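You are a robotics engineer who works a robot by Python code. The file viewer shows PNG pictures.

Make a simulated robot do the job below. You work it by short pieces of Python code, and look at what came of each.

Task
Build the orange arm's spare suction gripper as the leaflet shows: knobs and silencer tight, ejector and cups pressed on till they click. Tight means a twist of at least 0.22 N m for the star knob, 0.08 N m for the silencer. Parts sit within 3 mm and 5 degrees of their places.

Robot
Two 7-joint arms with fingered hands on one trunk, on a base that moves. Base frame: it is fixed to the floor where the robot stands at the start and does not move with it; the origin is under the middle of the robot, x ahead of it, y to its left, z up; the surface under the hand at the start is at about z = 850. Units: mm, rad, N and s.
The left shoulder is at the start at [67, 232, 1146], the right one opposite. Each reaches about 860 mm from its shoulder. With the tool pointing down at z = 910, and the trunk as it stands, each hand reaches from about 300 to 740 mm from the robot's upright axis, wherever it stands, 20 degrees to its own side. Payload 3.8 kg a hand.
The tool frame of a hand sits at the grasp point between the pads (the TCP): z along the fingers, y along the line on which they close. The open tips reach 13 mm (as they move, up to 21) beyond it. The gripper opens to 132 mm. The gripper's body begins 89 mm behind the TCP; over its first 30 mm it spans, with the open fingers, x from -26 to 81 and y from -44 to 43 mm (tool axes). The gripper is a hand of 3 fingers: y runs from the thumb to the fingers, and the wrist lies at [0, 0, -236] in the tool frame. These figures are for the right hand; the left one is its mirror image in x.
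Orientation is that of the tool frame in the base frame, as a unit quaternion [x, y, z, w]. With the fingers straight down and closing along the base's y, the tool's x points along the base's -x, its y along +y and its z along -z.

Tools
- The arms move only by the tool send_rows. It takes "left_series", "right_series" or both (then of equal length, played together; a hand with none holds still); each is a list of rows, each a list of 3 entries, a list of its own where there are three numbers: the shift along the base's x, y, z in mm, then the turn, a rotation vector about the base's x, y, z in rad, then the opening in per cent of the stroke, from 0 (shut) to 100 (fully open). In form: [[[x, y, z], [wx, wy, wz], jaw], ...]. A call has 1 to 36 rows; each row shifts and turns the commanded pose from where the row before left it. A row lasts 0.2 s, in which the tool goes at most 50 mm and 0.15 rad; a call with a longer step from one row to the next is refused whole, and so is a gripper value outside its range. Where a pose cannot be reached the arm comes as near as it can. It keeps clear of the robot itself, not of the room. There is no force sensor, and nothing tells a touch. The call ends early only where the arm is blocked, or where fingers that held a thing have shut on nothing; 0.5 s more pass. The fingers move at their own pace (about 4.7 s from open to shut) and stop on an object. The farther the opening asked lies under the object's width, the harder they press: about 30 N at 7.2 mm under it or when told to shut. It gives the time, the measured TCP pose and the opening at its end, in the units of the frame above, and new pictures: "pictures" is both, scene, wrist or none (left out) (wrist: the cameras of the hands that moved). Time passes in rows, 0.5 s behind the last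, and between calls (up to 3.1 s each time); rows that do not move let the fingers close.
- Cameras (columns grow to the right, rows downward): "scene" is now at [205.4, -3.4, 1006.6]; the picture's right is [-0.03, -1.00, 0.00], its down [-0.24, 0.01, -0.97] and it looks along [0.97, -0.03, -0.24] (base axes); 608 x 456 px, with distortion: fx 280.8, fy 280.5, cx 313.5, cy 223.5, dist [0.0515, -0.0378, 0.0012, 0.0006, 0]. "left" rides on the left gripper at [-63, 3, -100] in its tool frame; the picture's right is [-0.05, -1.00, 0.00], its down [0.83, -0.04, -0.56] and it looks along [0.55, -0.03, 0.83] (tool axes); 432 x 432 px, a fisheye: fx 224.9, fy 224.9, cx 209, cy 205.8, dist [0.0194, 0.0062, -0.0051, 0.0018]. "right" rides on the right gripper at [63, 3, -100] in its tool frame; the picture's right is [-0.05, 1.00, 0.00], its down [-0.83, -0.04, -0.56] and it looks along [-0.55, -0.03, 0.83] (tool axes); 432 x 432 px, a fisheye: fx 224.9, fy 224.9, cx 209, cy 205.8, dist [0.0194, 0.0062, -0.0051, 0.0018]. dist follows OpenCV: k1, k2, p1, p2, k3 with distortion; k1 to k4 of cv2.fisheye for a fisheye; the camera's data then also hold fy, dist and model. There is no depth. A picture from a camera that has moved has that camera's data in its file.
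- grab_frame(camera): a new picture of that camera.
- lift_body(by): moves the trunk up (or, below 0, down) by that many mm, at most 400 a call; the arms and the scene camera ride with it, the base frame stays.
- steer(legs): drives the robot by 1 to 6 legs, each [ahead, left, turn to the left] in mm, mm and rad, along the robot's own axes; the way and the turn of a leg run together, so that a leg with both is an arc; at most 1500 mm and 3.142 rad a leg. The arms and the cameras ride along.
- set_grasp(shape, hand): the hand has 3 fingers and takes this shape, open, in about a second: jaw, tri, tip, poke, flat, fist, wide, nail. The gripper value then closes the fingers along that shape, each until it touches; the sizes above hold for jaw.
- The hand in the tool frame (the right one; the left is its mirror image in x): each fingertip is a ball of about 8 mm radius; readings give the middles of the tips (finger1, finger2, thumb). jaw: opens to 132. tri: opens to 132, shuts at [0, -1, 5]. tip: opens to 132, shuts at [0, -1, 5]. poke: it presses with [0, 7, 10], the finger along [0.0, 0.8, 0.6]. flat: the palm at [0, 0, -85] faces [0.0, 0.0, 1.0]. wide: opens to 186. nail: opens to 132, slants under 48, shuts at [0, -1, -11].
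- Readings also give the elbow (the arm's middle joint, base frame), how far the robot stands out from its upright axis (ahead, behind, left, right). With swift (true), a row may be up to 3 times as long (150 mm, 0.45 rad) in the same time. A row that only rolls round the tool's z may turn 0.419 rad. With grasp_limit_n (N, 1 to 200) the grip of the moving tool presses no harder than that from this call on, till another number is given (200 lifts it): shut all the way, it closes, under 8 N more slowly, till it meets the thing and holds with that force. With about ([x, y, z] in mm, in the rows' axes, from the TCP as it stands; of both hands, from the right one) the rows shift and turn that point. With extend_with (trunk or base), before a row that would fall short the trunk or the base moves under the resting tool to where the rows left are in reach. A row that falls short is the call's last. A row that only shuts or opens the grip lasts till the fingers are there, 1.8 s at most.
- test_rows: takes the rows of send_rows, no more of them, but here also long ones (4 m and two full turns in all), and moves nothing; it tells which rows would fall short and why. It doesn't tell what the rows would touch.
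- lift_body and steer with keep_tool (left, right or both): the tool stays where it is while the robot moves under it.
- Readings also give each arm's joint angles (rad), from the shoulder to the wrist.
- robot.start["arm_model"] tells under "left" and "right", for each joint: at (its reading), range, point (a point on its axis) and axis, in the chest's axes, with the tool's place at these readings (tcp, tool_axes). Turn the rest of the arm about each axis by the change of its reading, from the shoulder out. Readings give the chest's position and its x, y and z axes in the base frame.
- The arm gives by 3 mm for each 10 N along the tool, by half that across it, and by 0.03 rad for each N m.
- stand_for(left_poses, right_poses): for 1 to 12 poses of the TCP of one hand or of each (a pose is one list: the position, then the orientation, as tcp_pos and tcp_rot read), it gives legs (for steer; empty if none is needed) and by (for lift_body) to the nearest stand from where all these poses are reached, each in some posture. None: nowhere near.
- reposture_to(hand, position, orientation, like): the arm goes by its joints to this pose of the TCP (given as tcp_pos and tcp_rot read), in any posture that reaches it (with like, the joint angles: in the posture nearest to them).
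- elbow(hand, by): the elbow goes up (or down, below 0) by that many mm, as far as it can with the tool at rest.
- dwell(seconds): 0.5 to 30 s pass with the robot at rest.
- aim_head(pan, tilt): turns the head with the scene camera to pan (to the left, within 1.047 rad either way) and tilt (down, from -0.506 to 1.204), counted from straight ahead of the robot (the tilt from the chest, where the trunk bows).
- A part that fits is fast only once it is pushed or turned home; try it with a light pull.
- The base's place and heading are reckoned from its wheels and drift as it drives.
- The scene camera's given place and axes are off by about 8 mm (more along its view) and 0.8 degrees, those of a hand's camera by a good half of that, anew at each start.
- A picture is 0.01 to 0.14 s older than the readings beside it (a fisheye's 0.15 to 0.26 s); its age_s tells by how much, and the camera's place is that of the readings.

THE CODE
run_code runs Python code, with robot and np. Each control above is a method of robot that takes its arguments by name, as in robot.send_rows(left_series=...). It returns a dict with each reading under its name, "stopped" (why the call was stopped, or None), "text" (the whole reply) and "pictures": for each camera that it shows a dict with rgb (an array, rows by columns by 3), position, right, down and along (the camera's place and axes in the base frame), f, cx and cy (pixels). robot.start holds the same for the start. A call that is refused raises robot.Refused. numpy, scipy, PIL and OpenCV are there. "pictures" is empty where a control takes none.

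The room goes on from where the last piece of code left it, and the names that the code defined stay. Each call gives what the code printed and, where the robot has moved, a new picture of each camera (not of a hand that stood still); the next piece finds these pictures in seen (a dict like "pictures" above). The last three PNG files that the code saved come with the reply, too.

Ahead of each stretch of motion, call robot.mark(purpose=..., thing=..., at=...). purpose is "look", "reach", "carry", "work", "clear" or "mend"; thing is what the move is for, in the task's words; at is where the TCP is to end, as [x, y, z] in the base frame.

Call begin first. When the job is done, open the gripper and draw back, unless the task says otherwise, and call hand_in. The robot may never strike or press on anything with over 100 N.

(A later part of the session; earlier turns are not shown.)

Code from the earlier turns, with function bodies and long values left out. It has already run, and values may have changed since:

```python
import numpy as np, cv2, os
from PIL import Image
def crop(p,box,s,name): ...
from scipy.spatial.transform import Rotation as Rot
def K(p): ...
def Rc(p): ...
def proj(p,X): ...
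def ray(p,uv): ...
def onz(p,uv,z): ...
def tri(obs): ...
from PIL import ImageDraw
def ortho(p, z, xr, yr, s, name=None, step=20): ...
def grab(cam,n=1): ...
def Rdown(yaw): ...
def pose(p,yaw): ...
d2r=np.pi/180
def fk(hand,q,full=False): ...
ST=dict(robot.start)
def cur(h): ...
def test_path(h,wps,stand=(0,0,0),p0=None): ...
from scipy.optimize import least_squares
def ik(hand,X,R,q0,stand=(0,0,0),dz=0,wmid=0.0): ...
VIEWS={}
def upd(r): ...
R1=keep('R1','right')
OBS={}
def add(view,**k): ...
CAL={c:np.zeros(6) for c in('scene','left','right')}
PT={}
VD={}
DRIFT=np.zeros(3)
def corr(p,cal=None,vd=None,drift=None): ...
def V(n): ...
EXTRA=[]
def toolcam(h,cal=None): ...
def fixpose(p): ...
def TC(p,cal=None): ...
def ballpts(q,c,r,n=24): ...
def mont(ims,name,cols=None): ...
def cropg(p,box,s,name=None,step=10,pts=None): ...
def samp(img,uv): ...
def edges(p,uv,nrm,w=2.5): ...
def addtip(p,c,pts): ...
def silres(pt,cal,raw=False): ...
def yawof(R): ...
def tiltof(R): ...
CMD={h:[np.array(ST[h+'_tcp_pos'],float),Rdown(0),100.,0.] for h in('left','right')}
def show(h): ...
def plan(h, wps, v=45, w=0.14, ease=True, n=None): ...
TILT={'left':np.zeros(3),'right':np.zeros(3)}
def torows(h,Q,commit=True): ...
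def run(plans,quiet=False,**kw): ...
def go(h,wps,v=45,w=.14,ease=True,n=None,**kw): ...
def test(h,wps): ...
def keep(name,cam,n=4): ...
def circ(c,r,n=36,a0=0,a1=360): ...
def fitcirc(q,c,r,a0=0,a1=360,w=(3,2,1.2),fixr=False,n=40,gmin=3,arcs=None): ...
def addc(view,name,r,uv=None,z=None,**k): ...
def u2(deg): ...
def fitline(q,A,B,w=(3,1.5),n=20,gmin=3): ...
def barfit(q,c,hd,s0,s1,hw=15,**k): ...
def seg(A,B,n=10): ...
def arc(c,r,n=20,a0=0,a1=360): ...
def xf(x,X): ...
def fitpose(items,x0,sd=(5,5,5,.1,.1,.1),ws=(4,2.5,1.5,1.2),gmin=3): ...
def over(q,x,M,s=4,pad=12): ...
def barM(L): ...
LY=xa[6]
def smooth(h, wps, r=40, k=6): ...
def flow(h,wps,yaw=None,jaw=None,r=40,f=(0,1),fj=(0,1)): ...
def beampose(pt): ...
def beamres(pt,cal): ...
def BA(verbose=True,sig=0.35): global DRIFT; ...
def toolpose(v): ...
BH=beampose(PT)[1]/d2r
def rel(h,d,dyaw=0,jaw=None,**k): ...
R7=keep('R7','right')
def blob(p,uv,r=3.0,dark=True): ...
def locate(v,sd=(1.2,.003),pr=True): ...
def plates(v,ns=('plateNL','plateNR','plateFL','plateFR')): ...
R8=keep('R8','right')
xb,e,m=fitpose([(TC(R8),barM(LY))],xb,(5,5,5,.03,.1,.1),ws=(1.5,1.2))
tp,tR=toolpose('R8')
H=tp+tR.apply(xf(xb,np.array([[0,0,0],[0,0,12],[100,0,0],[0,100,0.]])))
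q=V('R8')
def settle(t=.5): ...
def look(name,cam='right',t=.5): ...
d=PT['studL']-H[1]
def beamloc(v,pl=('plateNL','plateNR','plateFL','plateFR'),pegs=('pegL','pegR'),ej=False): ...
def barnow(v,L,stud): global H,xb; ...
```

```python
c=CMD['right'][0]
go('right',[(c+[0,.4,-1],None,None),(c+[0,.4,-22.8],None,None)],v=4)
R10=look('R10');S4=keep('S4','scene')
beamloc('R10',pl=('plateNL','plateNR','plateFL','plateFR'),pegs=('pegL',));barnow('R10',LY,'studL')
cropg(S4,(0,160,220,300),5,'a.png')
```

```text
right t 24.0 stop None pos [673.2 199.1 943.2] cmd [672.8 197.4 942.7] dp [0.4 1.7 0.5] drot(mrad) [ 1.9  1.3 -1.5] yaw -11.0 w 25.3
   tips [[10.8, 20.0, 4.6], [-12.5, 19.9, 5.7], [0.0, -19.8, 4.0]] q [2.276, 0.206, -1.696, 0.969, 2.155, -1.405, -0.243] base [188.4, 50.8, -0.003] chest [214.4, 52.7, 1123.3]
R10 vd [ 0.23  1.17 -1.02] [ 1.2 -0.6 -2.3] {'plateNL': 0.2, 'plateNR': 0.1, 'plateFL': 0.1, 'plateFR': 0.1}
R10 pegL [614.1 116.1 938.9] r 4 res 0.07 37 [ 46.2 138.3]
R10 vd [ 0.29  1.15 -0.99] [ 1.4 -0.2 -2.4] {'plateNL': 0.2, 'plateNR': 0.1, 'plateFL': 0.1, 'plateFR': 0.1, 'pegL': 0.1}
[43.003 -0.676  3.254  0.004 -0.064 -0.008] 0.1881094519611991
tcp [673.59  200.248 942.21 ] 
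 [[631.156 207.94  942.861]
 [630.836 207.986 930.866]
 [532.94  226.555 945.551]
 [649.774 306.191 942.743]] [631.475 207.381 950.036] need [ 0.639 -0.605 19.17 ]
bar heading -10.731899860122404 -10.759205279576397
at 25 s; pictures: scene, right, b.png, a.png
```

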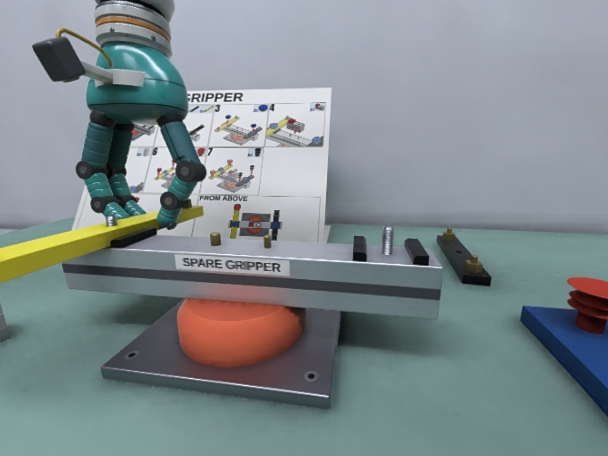

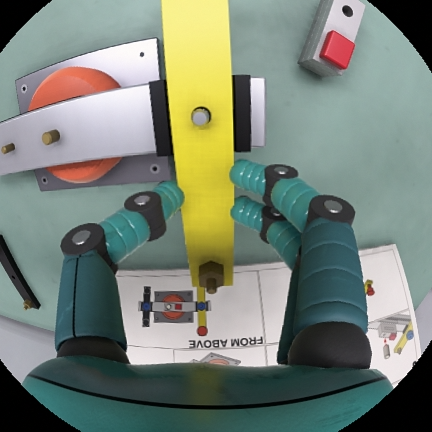

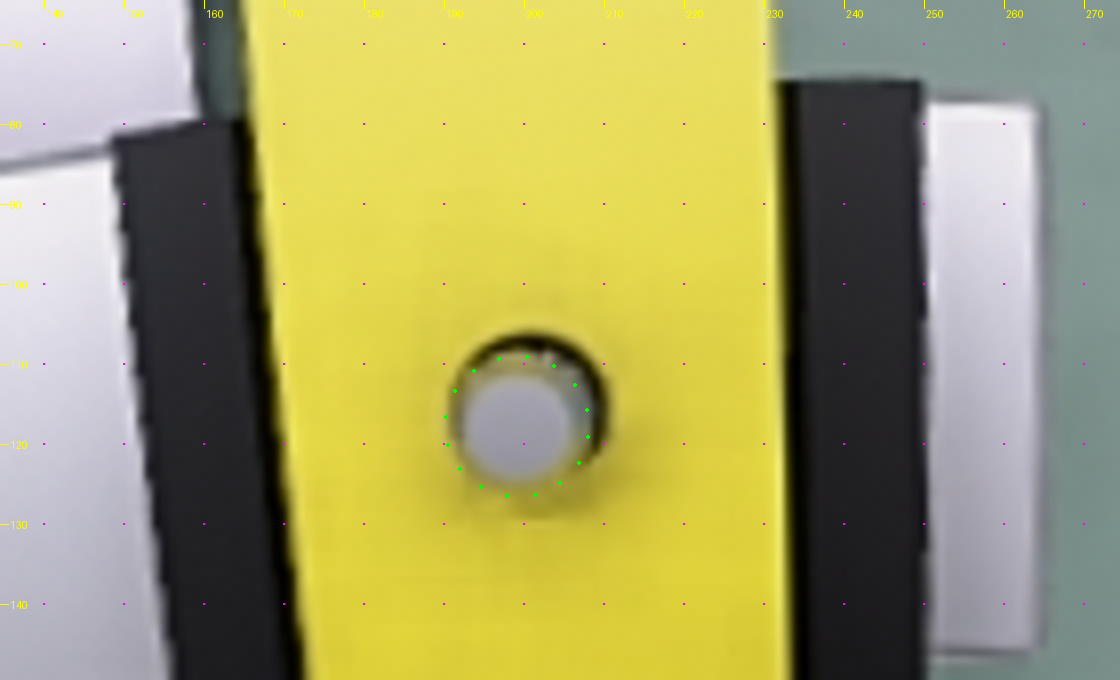

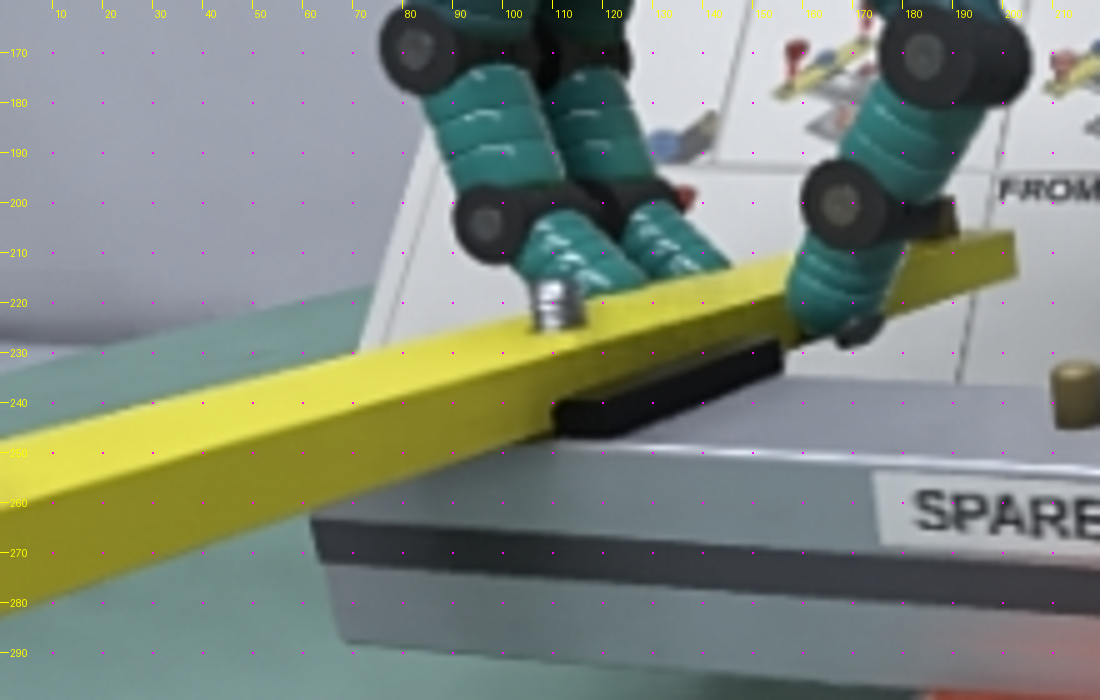

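```python
c=CMD['right'][0].copy()
robot.mark(purpose='clear',thing='yellow bar',at=[c[0],c[1],990])
go('right',[(None,None,36)],ease=False,quiet=True)
G=PT['bhole']+43*u2(-15.3)
robot.mark(purpose='reach',thing='black bar',at=[G[0],G[1],863])
TILT['right']=np.zeros(3)
go('right',flow('right',[c+[0,0,58],[720,0,1000],[G[0]-5,G[1]+10,960],[G[0],G[1],902]],yaw=-15.3,r=40))
R11=look('R11');S5=keep('S5','scene')
addc('R11','bhole',4.5);hb=barfit(V('R11'),onz(V('R11'),OBS[('R11','bhole')],862),-15.3,-40,50)
cropg(V('R11'),(140,0,290,260),4,'a.png',pts=[OBS[('R11','bhole')]])
```

```text
right t 29.1 stop None pos [ 820.8 -193.3  900.7] cmd [ 819.5 -194.   902. ] dp [ 1.3  0.7 -1.3] drot(mrad) [-4.   0.5  2.2] yaw -15.3 w 47.6
   tips [[11.2, 32.0, 5.1], [-11.9, 31.1, 6.1], [0.1, -33.2, 3.5]] q [2.037, 0.935, -1.81, 1.089, 1.981, -1.326, -0.813] base [188.4, 50.8, -0.003] chest [214.0, 51.8, 1122.0]
R11 bhole [ 778.7 -182.5  862. ] r 4.62 res 0.13 33 [202.9 105.1]
width 30.16 30.13 heading -14.91 off -0.24 0.37
at 30 s; pictures: scene, right, a.png
```

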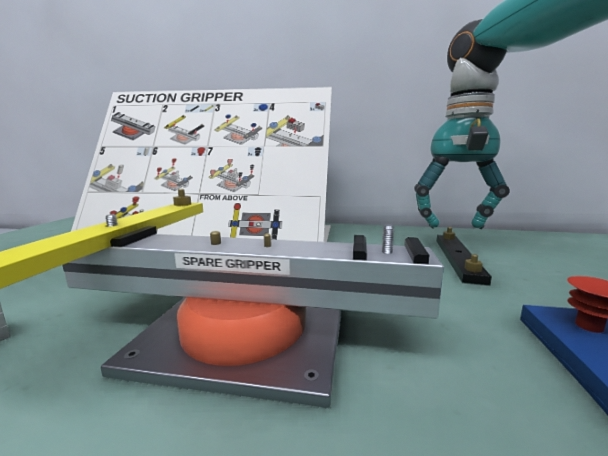

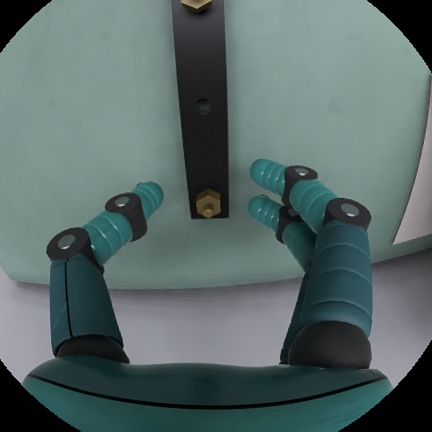

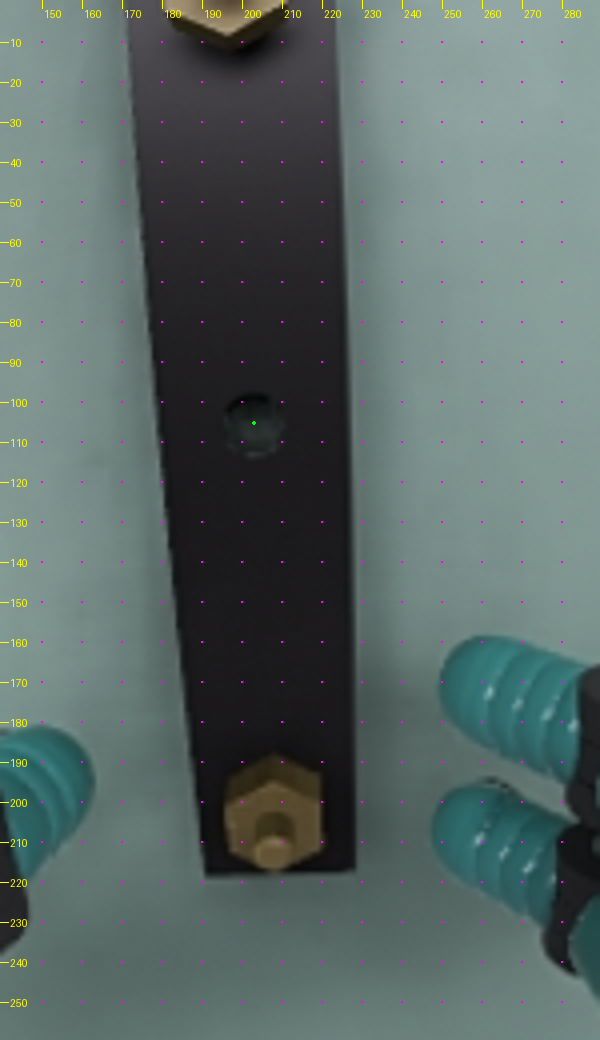

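```python
G=np.array([778.0,-182.8,0])+43*u2(-15)
go('right',[([G[0],G[1],863.4],-15,36)],v=20,quiet=True)
go('right',[(None,None,0)],ease=False,grasp_limit_n=35)
R12=keep('R12','right')
def barM(L):
    far=[seg([-L+3,15,0],[-75,15,0],8 if L>100 else 3),seg([-L+3,-15,0],[-65,-15,0],8 if L>100 else 5)]
    return np.concatenate([seg([-12,15,0],[42,15,0],14),seg([-22,-15,0],[42,-15,0],14)]+far+[seg([-L,11,0],[-L,13.5,0],4),seg([-L,-11.5,0],[-L,-14,0],4),arc([0,0,0],4.5,20)])
xa,e,m=fitpose([(TC(R12),lambda x:barM(x[6]))],[43,0,1,0,0,0,84],(5,5,5,.003,.003,.1,5));print(xa,e,m);LB=xa[6]
assert 22<ST['right_width']<31
TILT['right']=0.065*u2(BH+90)
Rt=Rot.from_rotvec(TILT['right'])*Rdown(BH*d2r)
T=np.r_[PT['studR'][:2],950+12+8]-Rt.apply([43,0,3.3])+[-.7,-1.2,1];print(T)
robot.mark(purpose='carry',thing='black bar',at=[T[0],T[1],943])
go('right',flow('right',[[G[0],G[1],930],[740,-125,992],T+[8,-8,18],T],yaw=BH-.1,r=50),v=35)
R13=look('R13');S6=keep('S6','scene')
xb,e,m=fitpose([(TC(R13),barM(LB))],[43,0,3.3,0,-.065,0],(5,5,5,.03,.1,.1));print(xb,e,m)
q=V('R13');cropg(q,(0,0,432,240),3.5,'a.png',step=20,pts=proj(q,list(PT.values())))
```

```text
right t 32.4 stop None pos [ 821.2 -192.4  863.8] cmd [ 819.5 -193.9  863.4] dp [1.7 1.5 0.4] drot(mrad) [ 2.  -0.3 -3. ] yaw -15.0 w 27.4
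   tips [[12.3, 20.6, 4.5], [-11.9, 19.7, 5.0], [0.0, -19.7, 2.7]] q [1.99, 0.908, -1.838, 1.082, 1.981, -1.253, -0.813] base [188.4, 50.8, -0.003] chest [214.0, 51.8, 1121.8]
[43.199 -1.354  1.207  0.001  0.001 -0.013 86.408] [0.091 0.034 0.238 0.003 0.003 0.001 0.351] 0.1364038073977814
[630.308 -27.819 971.5  ]
right t 35.4 stop None pos [629.9 -28.9 971.6] cmd [630.3 -27.8 971.5] dp [-0.4 -1.1  0.1] drot(mrad) [-4.   1.7 -2.7] yaw -10.9 w 26.2
   tips [[12.3, 20.6, 4.5], [-11.9, 19.7, 5.0], [0.0, -19.7, 2.7]] q [2.344, 0.963, -1.773, 1.854, 2.059, -1.286, -0.159] base [188.4, 50.8, -0.003] chest [215.2, 52.6, 1121.8]
[43.209 -0.707  3.261  0.015 -0.045 -0.01 ] [0.088 0.039 0.244 0.011 0.003 0.001] 0.139668292927354
at 36 s; pictures: scene, right, a.png
```

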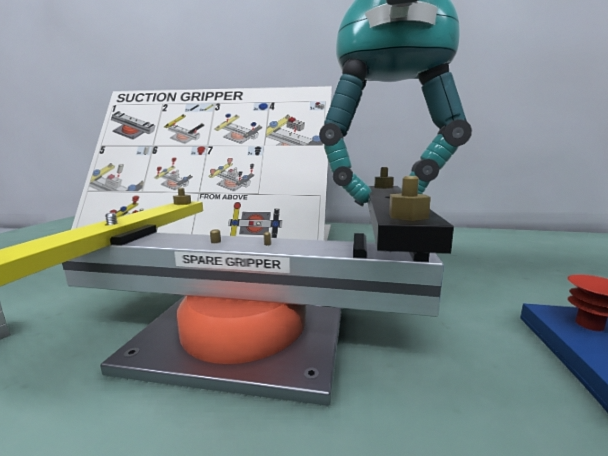

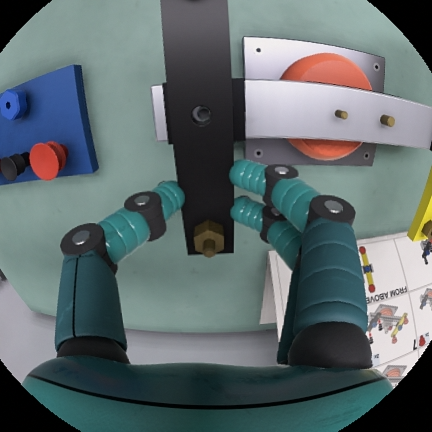

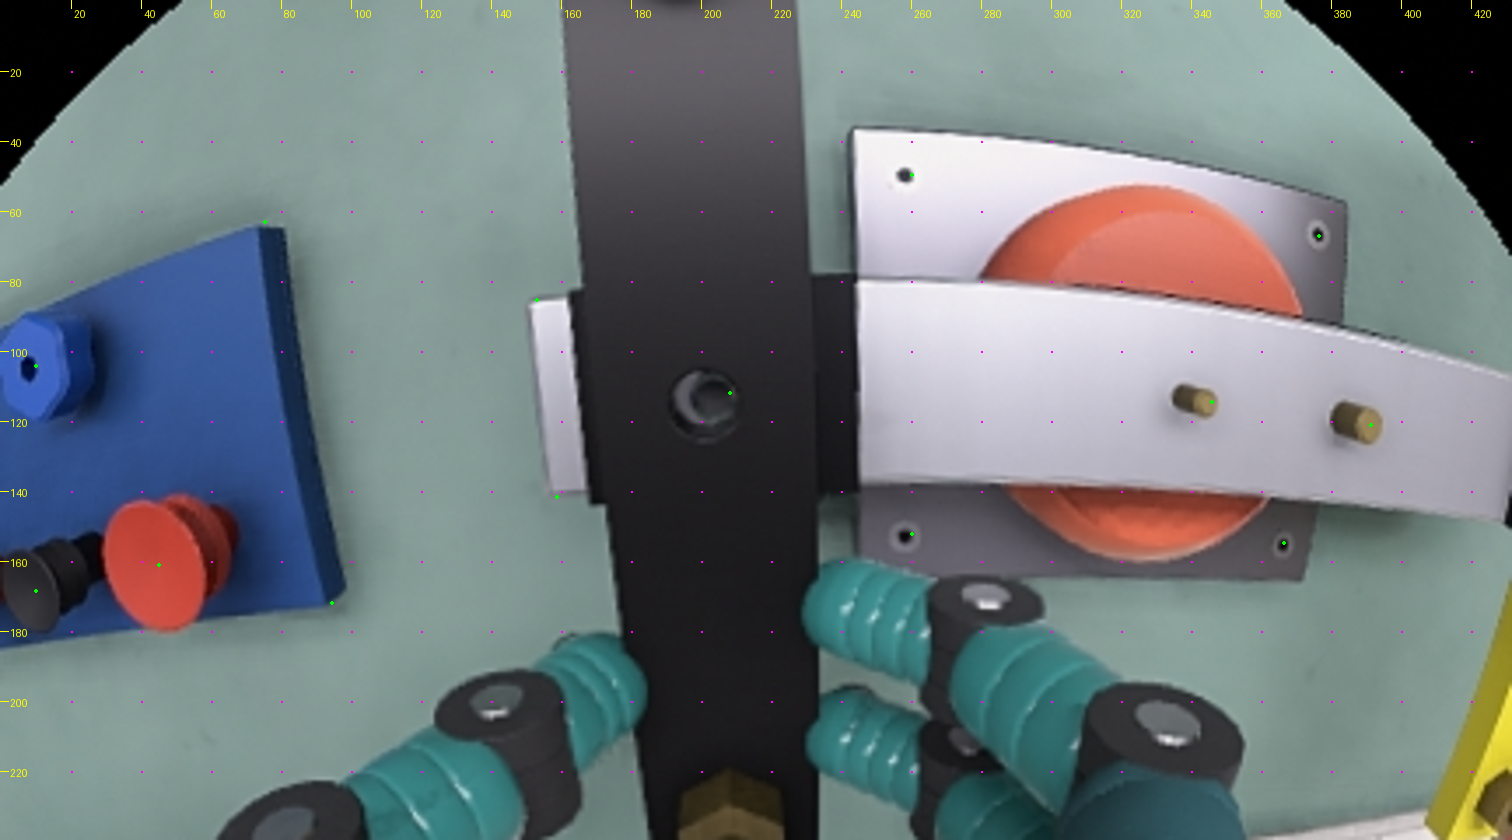

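```python
add('R13',knob1=(7.5,104.8),trayNL=(73,64.2),trayFL=(92.3,171.8))
beamloc('R13');addc('R13','red1',20,w=(2,1.2));addc('R13','studR',3.2,w=(2,1.2),a0=150,a1=390)
addc('R10','studL',3.2,w=(2,1));addc('R9','studL',3.2,w=(1.5,1))
for k in [k for k in OBS if k[0]=='R7']: del OBS[k]
LAG={'R1','L1','R2','R3','L2','R6'}
def vprior(v):
    p=VIEWS[v]
    if p['cam']=='scene': return np.zeros(6),np.array([1.]*3+[.0025]*3)
    m=[np.zeros(3),p['given'][0]-p['position']];w=[1,.8]
    if 'cmd' in p and np.linalg.norm(p['cmd'][0]-p['tcp'])<4 and p['cam']=='right': m.append(p['cmd'][0]-p['tcp']);w.append(1.2)
    mr=Rot.from_matrix(p['given'][1].T@Rc(p)).as_rotvec()/2
    return np.r_[np.average(m,0,w),mr],np.array([(3 if v=='R6' else 1.5 if v in LAG else .6)]*3+[.004 if v=='R6' else .002]*3)
def BA(verbose=True,sig=0.35):
    global DRIFT
    cnt={}
    for v,n in OBS: cnt.setdefault(n,[]).append(v)
    pn=[n for n in cnt if len(cnt[n])>1];vs=sorted({v for v,n in OBS if n in pn})
    X0=[PT[n] if n in PT else tri([(V(v),OBS[(v,n)]) for v in cnt[n]])[0] for n in pn]
    x0=np.r_[CAL['scene'],CAL['left'],CAL['right'],DRIFT,np.concatenate([VD.get(v,np.zeros(6)) for v in vs]),np.ravel(X0)]
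    byv={v:[n for n in pn if (v,n) in OBS] for v in vs};VP={v:vprior(v) for v in vs}
    def un(x):
        return dict(scene=x[:6],left=x[6:12],right=x[12:18]),x[18:21],dict(zip(vs,x[21:21+6*len(vs)].reshape(-1,6))),dict(zip(pn,x[21+6*len(vs):].reshape(-1,3)))
    cache={}
    def f(x):
        cal,dr,vd,pt=un(x);r=[]
        for v in vs:
            Xs=np.array([pt[n] for n in byv[v]]);c=cal[VIEWS[v]['cam']];key=(v,c.tobytes(),vd[v].tobytes(),dr.tobytes(),Xs.tobytes())
            if key not in cache:
                q=corr(VIEWS[v],c,vd[v],dr if v in('S0','R0','L0') else None)
                cache[key]=np.r_[(proj(q,Xs)-[OBS[(v,n)] for n in byv[v]]).ravel()/sig,(vd[v]-VP[v][0])/VP[v][1]]
            r.append(cache[key])
        r+=[cal['scene']/([5,5,8]+[.009]*3),cal['left']/([3,3,4]+[.005]*3),cal['right']/([3,3,4]+[.005]*3),dr/[3,3,.005]]
        for e in EXTRA: r.append(np.atleast_1d(e(pt,cal)))
        return np.concatenate(r)
    s=least_squares(f,x0,loss='soft_l1',f_scale=2,x_scale='jac',max_nfev=8,ftol=1e-4)
    cal,DRIFT,vd,pt=un(s.x);CAL.update(cal);VD.update(vd);PT.update(pt)
    sd=np.sqrt(np.diag(np.linalg.pinv(s.jac.T@s.jac)));c2,d2,v2,p2=un(sd)
    if verbose:
        for c in cal: print(c,cal[c][:3].round(2),(cal[c][3:]*1000).round(1),'sd',c2[c][:3].round(1),(c2[c][3:]*1000).round(1))
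        print('drift',DRIFT,'cost',s.cost,len(s.fun)-len(s.x))
        for n in pn:
            e={v:np.linalg.norm(proj(V(v),pt[n])[0]-OBS[(v,n)]) for v in cnt[n]}
            if verbose is True or n in verbose or max(e.values())>1:
                print(n,pt[n].round(1),p2[n].round(1),{v:round(float(a),1) for v,a in e.items() if a>.7})
BA();BH=beampose(PT)[1]/d2r
for v in('R8','R9','R10','R11','R13'): print(v,toolpose(v)[0]-VIEWS[v]['cmd'][0],1000*(toolpose(v)[1]*VIEWS[v]['cmd'][1].inv()).as_rotvec())
barnow('R13',LB,'studR')
```

```text
R13 vd [ 0.12  2.21 -1.4 ] [-1.3 -0.4  0.3] {'knob1': 0.4, 'trayNL': 0.6, 'trayFL': 0.7, 'plateNL': 0.2, 'plateNR': 0.2, 'plateFL': 0.2, 'plateFR': 0.2}
R13 pegL [614.2 116.2 938.9] r 4 res 0.09 37 [390.8 121.4]
R13 pegR [606.   72.6 938.9] r 3 res 0.14 39 [343.9 114.8]
R13 vd [ 0.15  2.32 -1.4 ] [-1.8 -0.3  0.3] {'knob1': 0.4, 'trayNL': 0.6, 'trayFL': 0.7, 'plateNL': 0.2, 'plateNR': 0.2, 'plateFL': 0.2, 'plateFR': 0.1, 'pegL': 0.2, 'pegR': 0.2}
R13 red1 [ 587.6 -187.1  900. ] r 20.12 res 0.13 40 [ 43.1 161.8]
R13 studR [589.4 -19.1 950. ] r 3.51 res 0.13 36 [203.2 114.3]
R10 studL [631.4 206.9 950. ] r 3.39 res 0.12 30 [198.  117.9]
R9 studL [631.1 207.3 950. ] r 3.61 res 0.17 34 [203.5 112.4]
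scene [ 9.74  4.28 -3.12] [-6.3 -8.9 -2.2] sd [1.  1.3 0.9] [3.5 2.3 2.1]
left [-1.95 -1.35  3.27] [-2.4 -0.5  2.6] sd [0.5 0.4 0.6] [2.6 2.4 1.8]
right [ 1.63  3.06 -3.55] [  6.   -3.7 -10.5] sd [0.3 0.4 0.6] [1.6 1.4 1.4]
drift [-0.727  0.079 -0.001] cost 48.237480042050805 221
knob1 [ 512.3 -221.6  890. ] [0.7 0.6 0.9] {}
knob2 [ 509.6 -309.8  890. ] [0.8 0.7 1. ] {}
red1 [ 588.  -189.3  902. ] [0.7 0.6 0.8] {}
red2 [ 566.1 -307.4  901.5] [0.8 0.7 1. ] {}
blk1 [ 577.5 -248.3  901.9] [0.8 0.6 0.9] {}
blk2 [ 555.  -366.3  901.5] [0.9 0.8 1. ] {}
yhole [ 783.2 -358.8  863.6] [0.8 0.7 1.2] {}
ynip_far [ 879.9 -340.   882.2] [4.4 3.  1.8] {}
ynip_near [ 682.5 -373.3  881.8] [1.1 1.  1.2] {}
trayNL [ 506.4 -138.5  866.6] [0.7 0.5 0.9] {}
pegL [614.4 113.2 940.4] [0.4 0.4 0.7] {}
pegR [606.3  70.  940.4] [0.4 0.4 0.7] {}
studR [589.5 -21.5 951.6] [0.5 0.4 0.7] {}
studL [631.2 204.5 951.5] [0.4 0.4 0.7] {}
ejhole [568.3 333.7 885. ] [0.5 0.5 0.9] {}
plateNL [572.4 165.8 861.7] [0.5 0.4 0.7] {}
plateNR [548.1  36.1 861.7] [0.5 0.4 0.7] {}
plateFR [648.3  17.3 861.8] [0.5 0.4 0.7] {}
sil [ 494.6 -354.9  904.3] [0.9 0.8 1.9] {}
bhole [ 778.3 -184.   863.8] [0.6 0.5 1. ] {}
trayNR [ 460.8 -383.7  865.9] [1.  1.  2.3] {}
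trayFR [ 577.8 -406.1  866.6] [1.2 1.1 2.4] {}
trayFL [ 623.  -160.4  867. ] [0.7 0.5 0.8] {}
plateFL [672.6 147.  861.8] [0.5 0.4 0.7] {}
bnip_far [ 843.4 -200.8  882.2] [4.6 2.2 1.7] {}
bnip_near [ 710.1 -165.   883.2] [2.5 1.4 1.2] {}
R8 [0.696 0.046 0.315] [3.395 3.006 3.697]
R9 [ 0.771 -0.674 -0.645] [4.727 2.76  3.199]
R10 [0.463 0.422 0.902] [ 1.461  1.121 -2.078]
R11 [ 0.696 -0.26  -0.194] [-3.2    0.786  2.998]
R13 [-0.044 -1.287  0.102] [-3.836  0.34  -2.24 ]
[42.988 -0.708  3.308  0.018 -0.046 -0.01 ] 0.15524119553083354
tcp [630.265 -29.106 971.602] 
 [[587.808 -21.586 971.079]
 [587.543 -21.805 959.084]
 [489.461  -3.57  972.924]
 [605.783  76.761 968.888]] [589.493 -21.53  951.564] need [ 1.95   0.275 -7.52 ]
bar heading -10.380969516637142 -10.537634919118233
at 36 s; pictures: b.png
```

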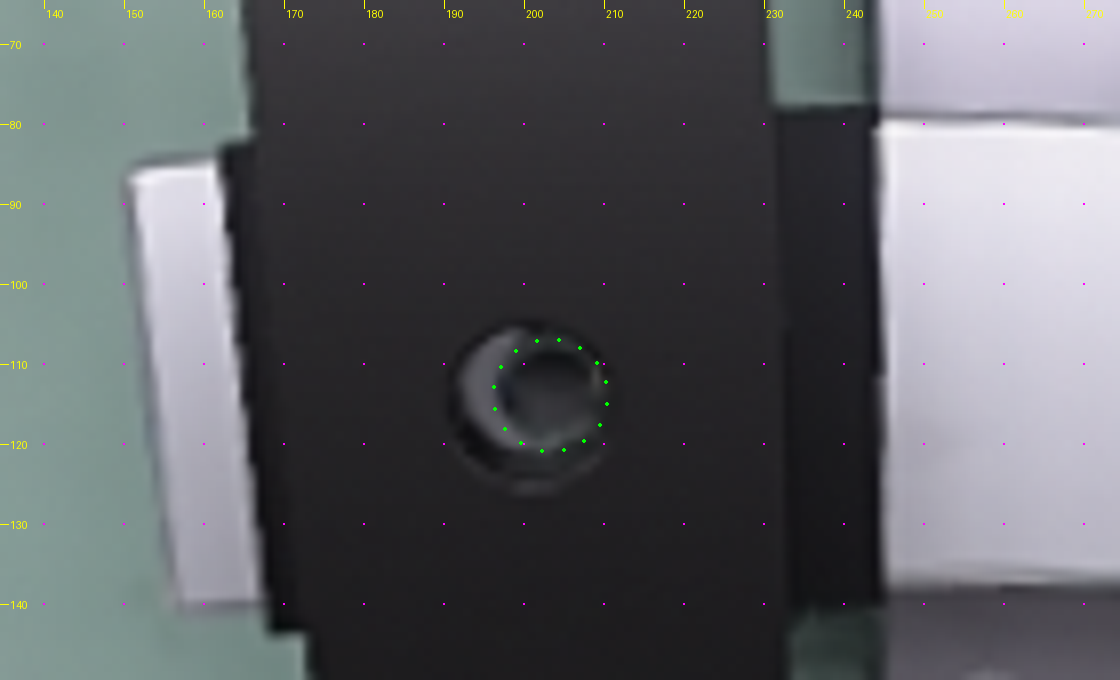

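```python
c=CMD['right'][0].copy();TILT['right']=0.048*u2(BH+90)
go('right',[(c+[1.6,.3,-4],CMD['right'][3]/d2r-.15,None),(c+[1.6,.3,-27.8],None,None)],v=4)
R14=look('R14');S7=keep('S7','scene')
beamloc('R14',pegs=('pegR',));barnow('R14',LB,'studR')
cropg(S7,(320,170,500,330),5,'a.png')
```

```text
right t 38.0 stop None pos [631.4 -26.3 943. ] cmd [631.9 -27.5 943.7] dp [-0.5  1.2 -0.7] drot(mrad) [-0.3 -1.8  3.8] yaw -11.0 w 25.7
   tips [[12.3, 20.6, 4.5], [-11.9, 19.7, 5.0], [0.1, -21.4, 4.0]] q [2.3, 0.944, -1.791, 1.878, 1.986, -1.229, -0.122] base [188.4, 50.8, -0.003] chest [215.0, 52.2, 1121.8]
R14 vd [ 1.31 -1.67 -0.07] [-0.7 -0.8 -2.1] {'plateNL': 0.0, 'plateNR': 0.0, 'plateFL': 0.2, 'plateFR': 0.1}
R14 pegR [606.3  69.9 940.4] r 3 res 0.16 39 [368.  119.6]
R14 vd [ 1.32 -1.63  0.05] [-1.2 -0.6 -2.1] {'plateNL': 0.1, 'plateNR': 0.0, 'plateFL': 0.2, 'plateFR': 0.1, 'pegR': 0.1}
[43.325 -1.461  1.771  0.004 -0.019 -0.02 ] 0.14722997475904678
tcp [632.718 -27.928 942.951] 
 [[589.852 -21.237 943.148]
 [589.528 -21.235 931.152]
 [491.302  -4.474 945.807]
 [606.609  77.348 942.708]] [589.493 -21.53  951.564] need [-0.035 -0.295 20.411]
bar heading -9.653339305554498 -10.537634919118233
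at 39 s; pictures: scene, right, b.png, a.png
```

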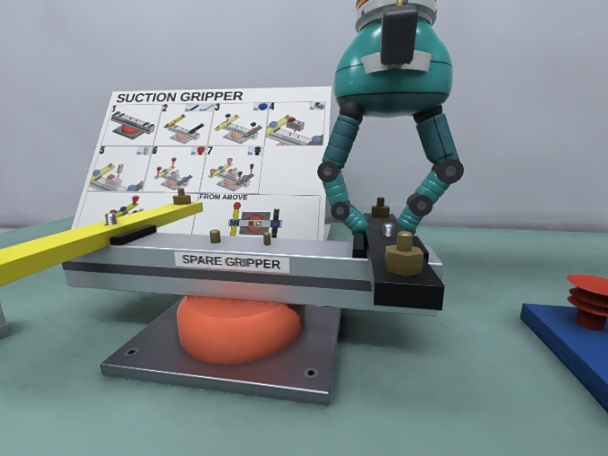

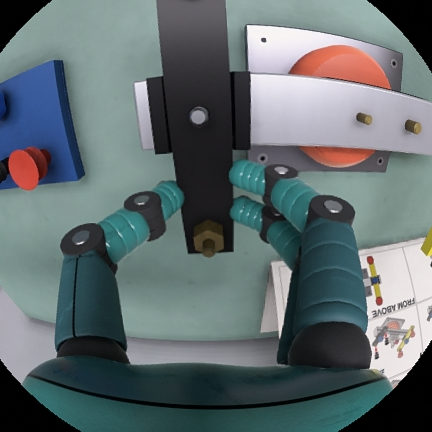

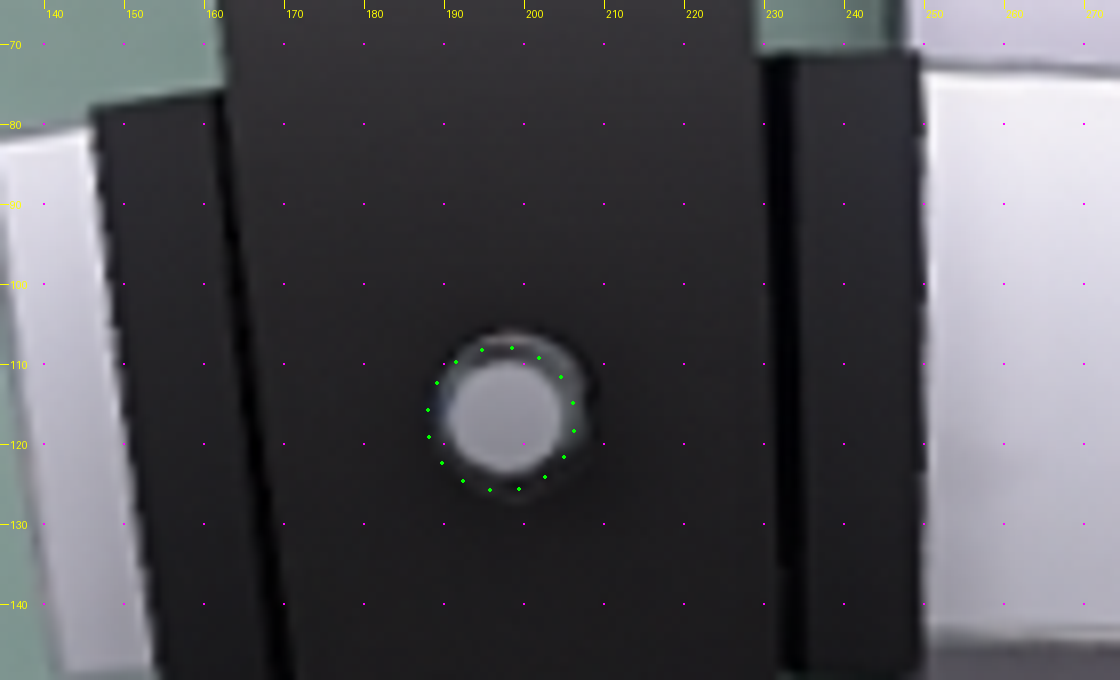

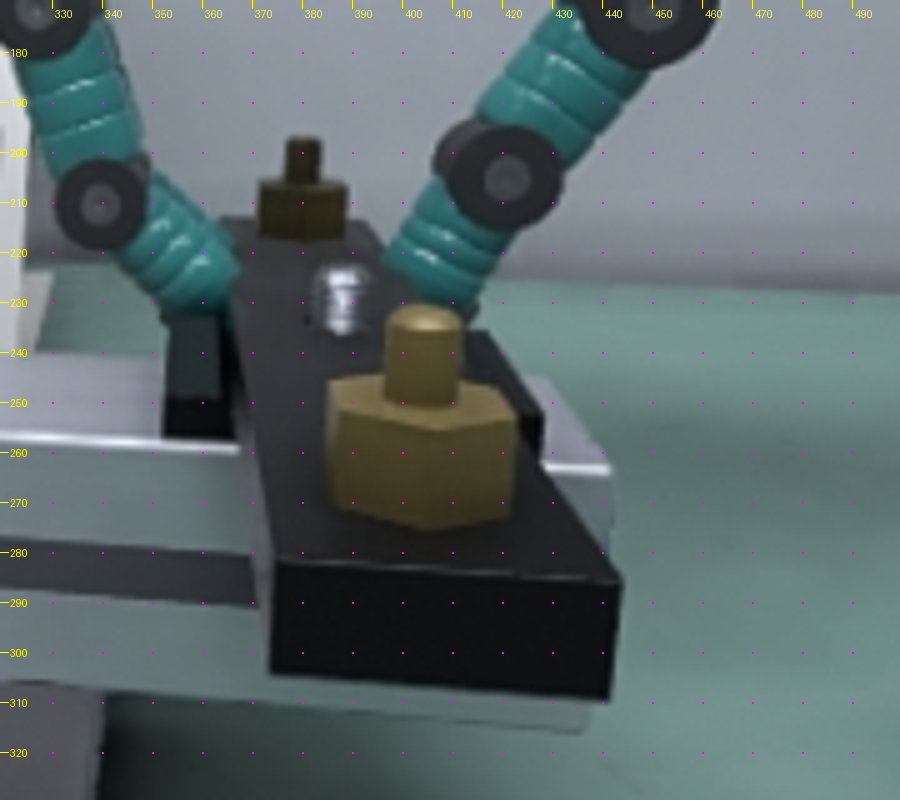

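```python
ortho(V('R1'),890,(470,620),(-400,-150),5,'a.png',10)
mont([cropg(R11,(30,140,390,380),3,step=20),cropg(R13,(30,140,390,380),3,step=20)],'b.png',1)
def onx(q,uv,x):
    r=ray(q,uv)[0];return q['position']+r*(x-q['position'][0])/r[0]
for p,L in((R11,[(301,171),(347,208),(123,201),(66,241)]),(R13,[(281.5,170),(333,206),(141.5,199),(82,237)]),(R1,[(348,176),(365,212),(70,205),(61,244)])):
    q=TC(p);print([onx(q,u,x).round(1) for u,x in zip(L,(21,22,9.5,10.5))])
def side(q,c,w,zr,s,name=None,step=5):
    # view resampled on the upright plane through c that faces the camera
    d=np.r_[(np.array(c[:2])-q['position'][:2]),0];d/=np.linalg.norm(d);n=np.array([d[1],-d[0],0])
    A,Z=np.meshgrid(np.arange(-w,w,1/s),np.arange(zr[1],zr[0],-1/s));X=np.r_[c[:2],0]+A[...,None]*n;X[...,2]=Z
    uv=proj(q,X.reshape(-1,3)).astype(np.float32);o=cv2.remap(q['rgb'],uv[:,0].reshape(A.shape),uv[:,1].reshape(A.shape),cv2.INTER_CUBIC)
    im=Image.fromarray(o);dr=ImageDraw.Draw(im)
    for z in range(int(np.ceil(zr[0]/step))*step,int(zr[1]),step):
        dr.text((2,(zr[1]-z)*s-5),str(z),fill=(255,255,0))
        for a in range(-int(w//step)*step,int(w),step):
            x,y=(a+w)*s,(zr[1]-z)*s;dr.rectangle([x-.5,y-.5,x+.5,y+.5],fill=(0,255,0) if a==0 else (255,0,255))
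    if name: im.save(name)
    return im
mont([side(V('S0'),PT[n],26,(855,912),7) for n in('knob1','red1','blk1','sil')],'c.png')
```

```text
[array([ 21. ,  44.2, -15.4]), array([ 22. ,  50.4, -47.5]), array([  9.5, -39.6, -17.5]), array([ 10.5, -55.2, -47.9])]
[array([ 21. ,  35.1, -14.3]), array([ 22. ,  45.4, -45.9]), array([  9.5, -30.3, -16.3]), array([ 10.5, -48.4, -45.2])]
[array([ 21. ,  67. , -20.4]), array([ 22. ,  56.7, -50.4]), array([  9.5, -70.6, -19. ]), array([ 10.5, -56.8, -49.8])]
at 39 s; pictures: a.png, b.png, c.png
```

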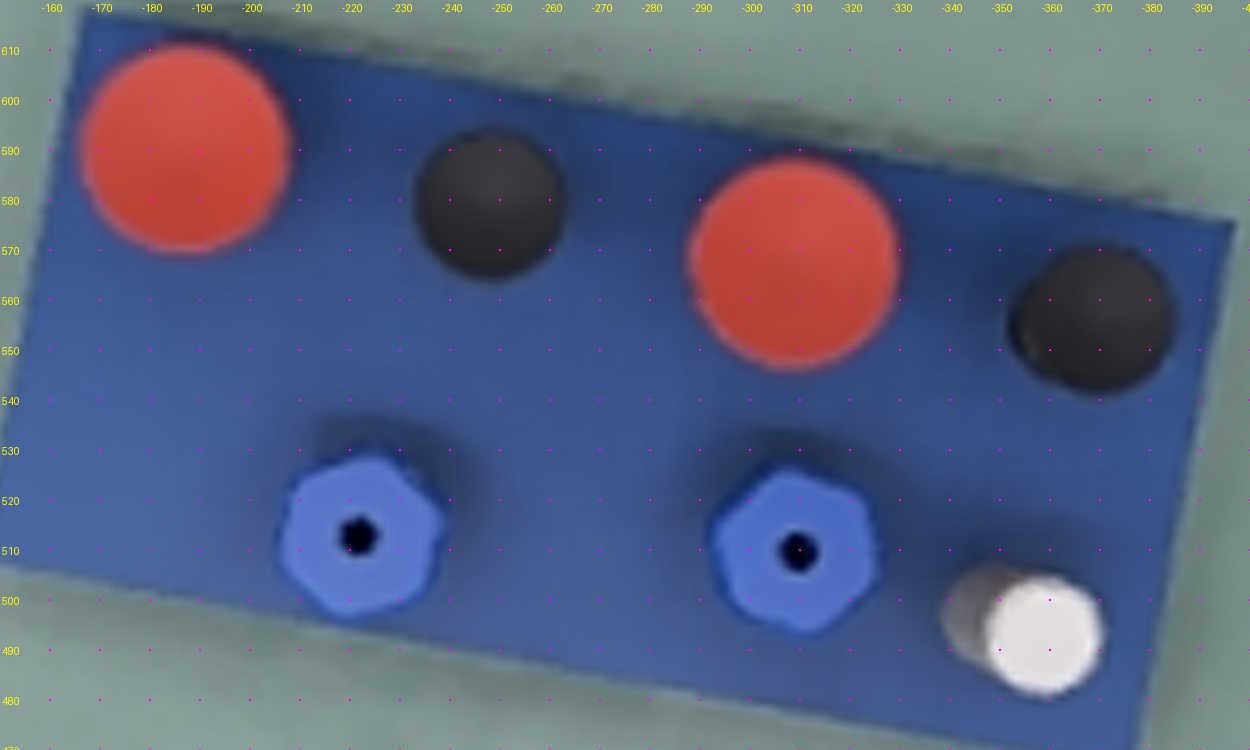

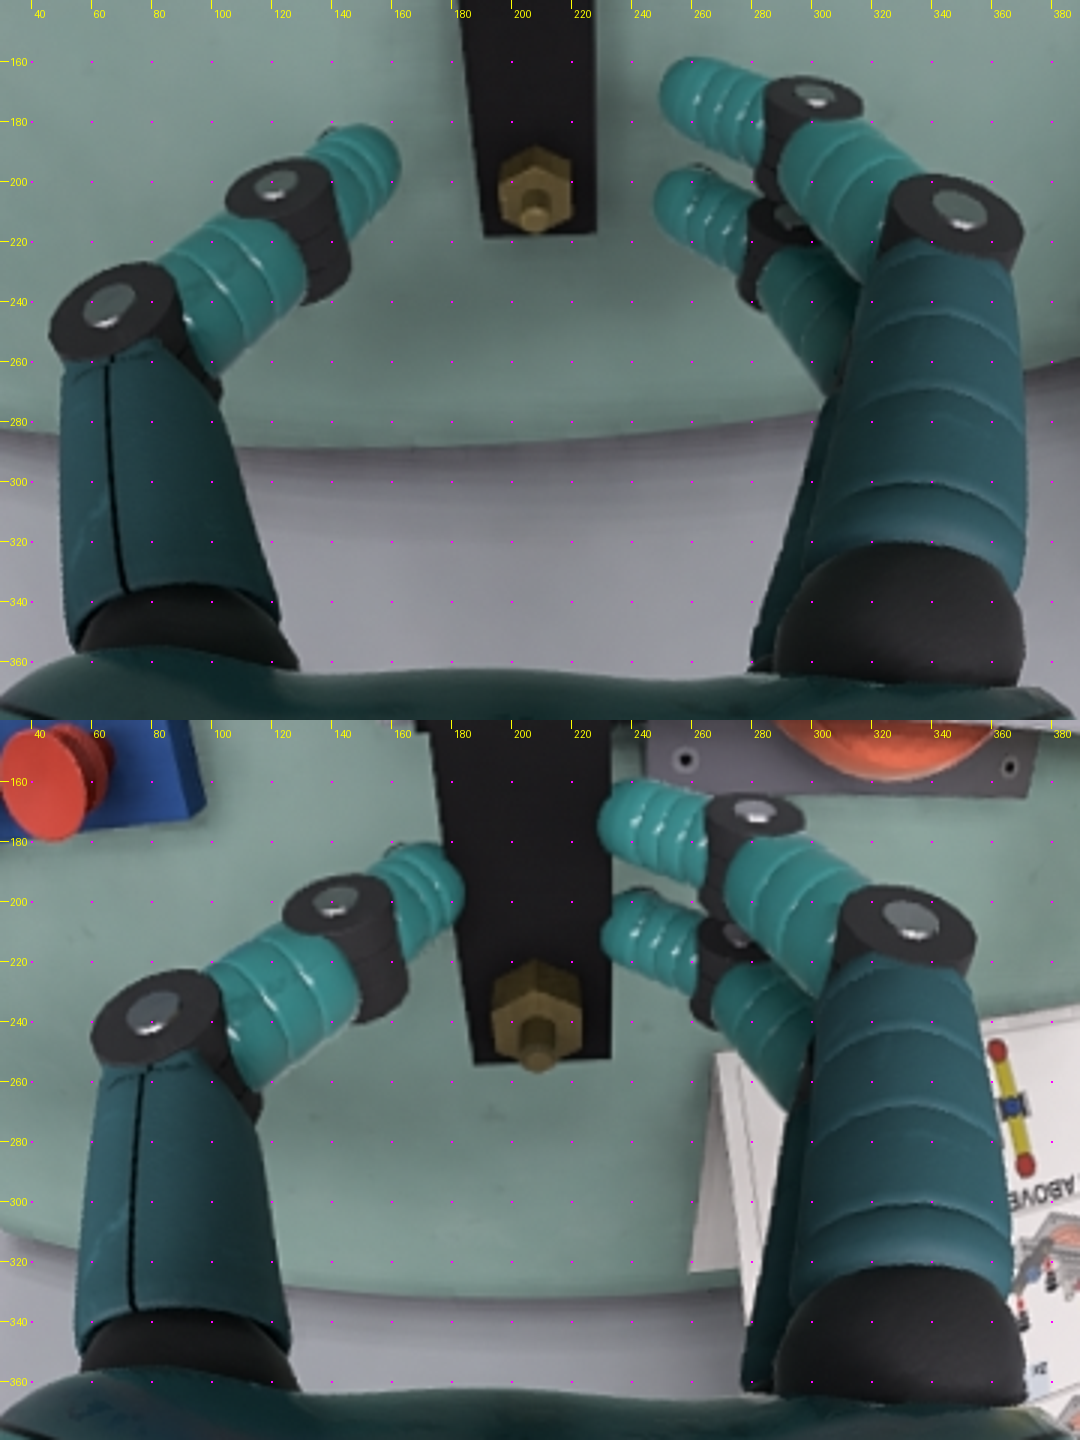

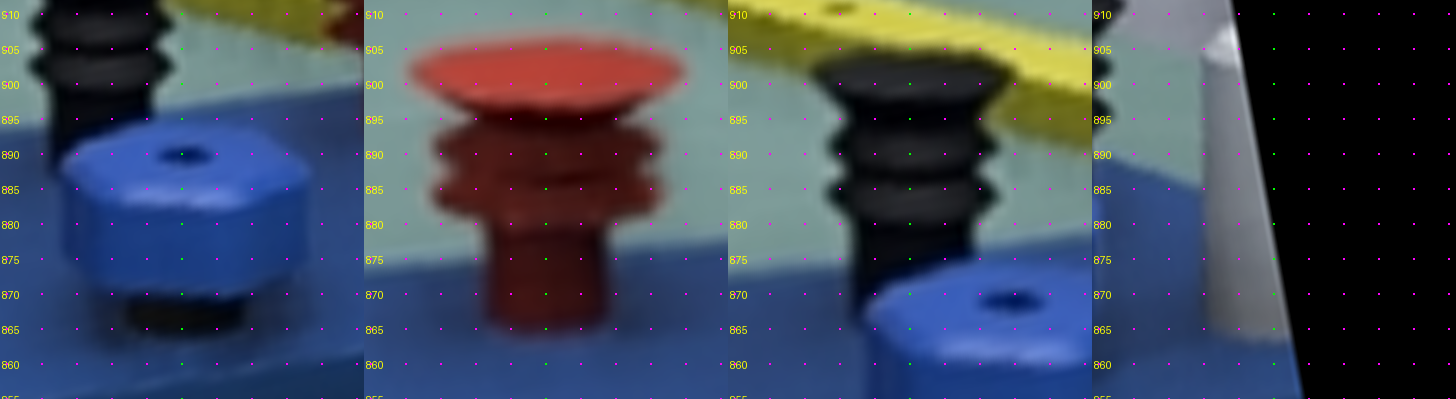

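```python
c=CMD['right'][0].copy()
robot.mark(purpose='clear',thing='black bar',at=[c[0],c[1],1000])
go('right',[(None,None,35)],ease=False,quiet=True)
G=PT['knob1'].copy()
robot.mark(purpose='reach',thing='star knob',at=[G[0],G[1],887.5])
TILT['right']=np.zeros(3)
w=flow('right',[c+[0,0,62],[G[0]+5,G[1]+10,985],[G[0],G[1],922]],yaw=50,r=30,f=(.12,.95));test('right',w[::3]+w[-1:])
go('right',w)
R15=look('R15');S8=keep('S8','scene')
q=V('R15');cropg(q,(0,0,432,432),2.8,'a.png',step=20,pts=proj(q,list(PT.values())))
```

```text
every row is in reach
right fingertips at the last pose, as now bent (base frame): [[481.0, -211.0, 917.0], [496.0, -192.0, 917.0], [537.0, -242.0, 918.0]]
right t 42.3 stop None pos [ 512.3 -221.8  921.8] cmd [ 512.3 -221.6  922. ] dp [-0.  -0.2 -0.2] drot(mrad) [ 2.7 -1.   1. ] yaw 50.0 w 47.6
   tips [[12.4, 31.1, 4.7], [-12.1, 30.6, 5.5], [0.5, -33.4, 4.2]] q [2.154, 1.723, -1.777, 2.482, 1.726, -1.299, -1.304] base [188.4, 50.8, -0.003] chest [215.0, 52.5, 1122.2]
at 43 s; pictures: scene, right, a.png
```

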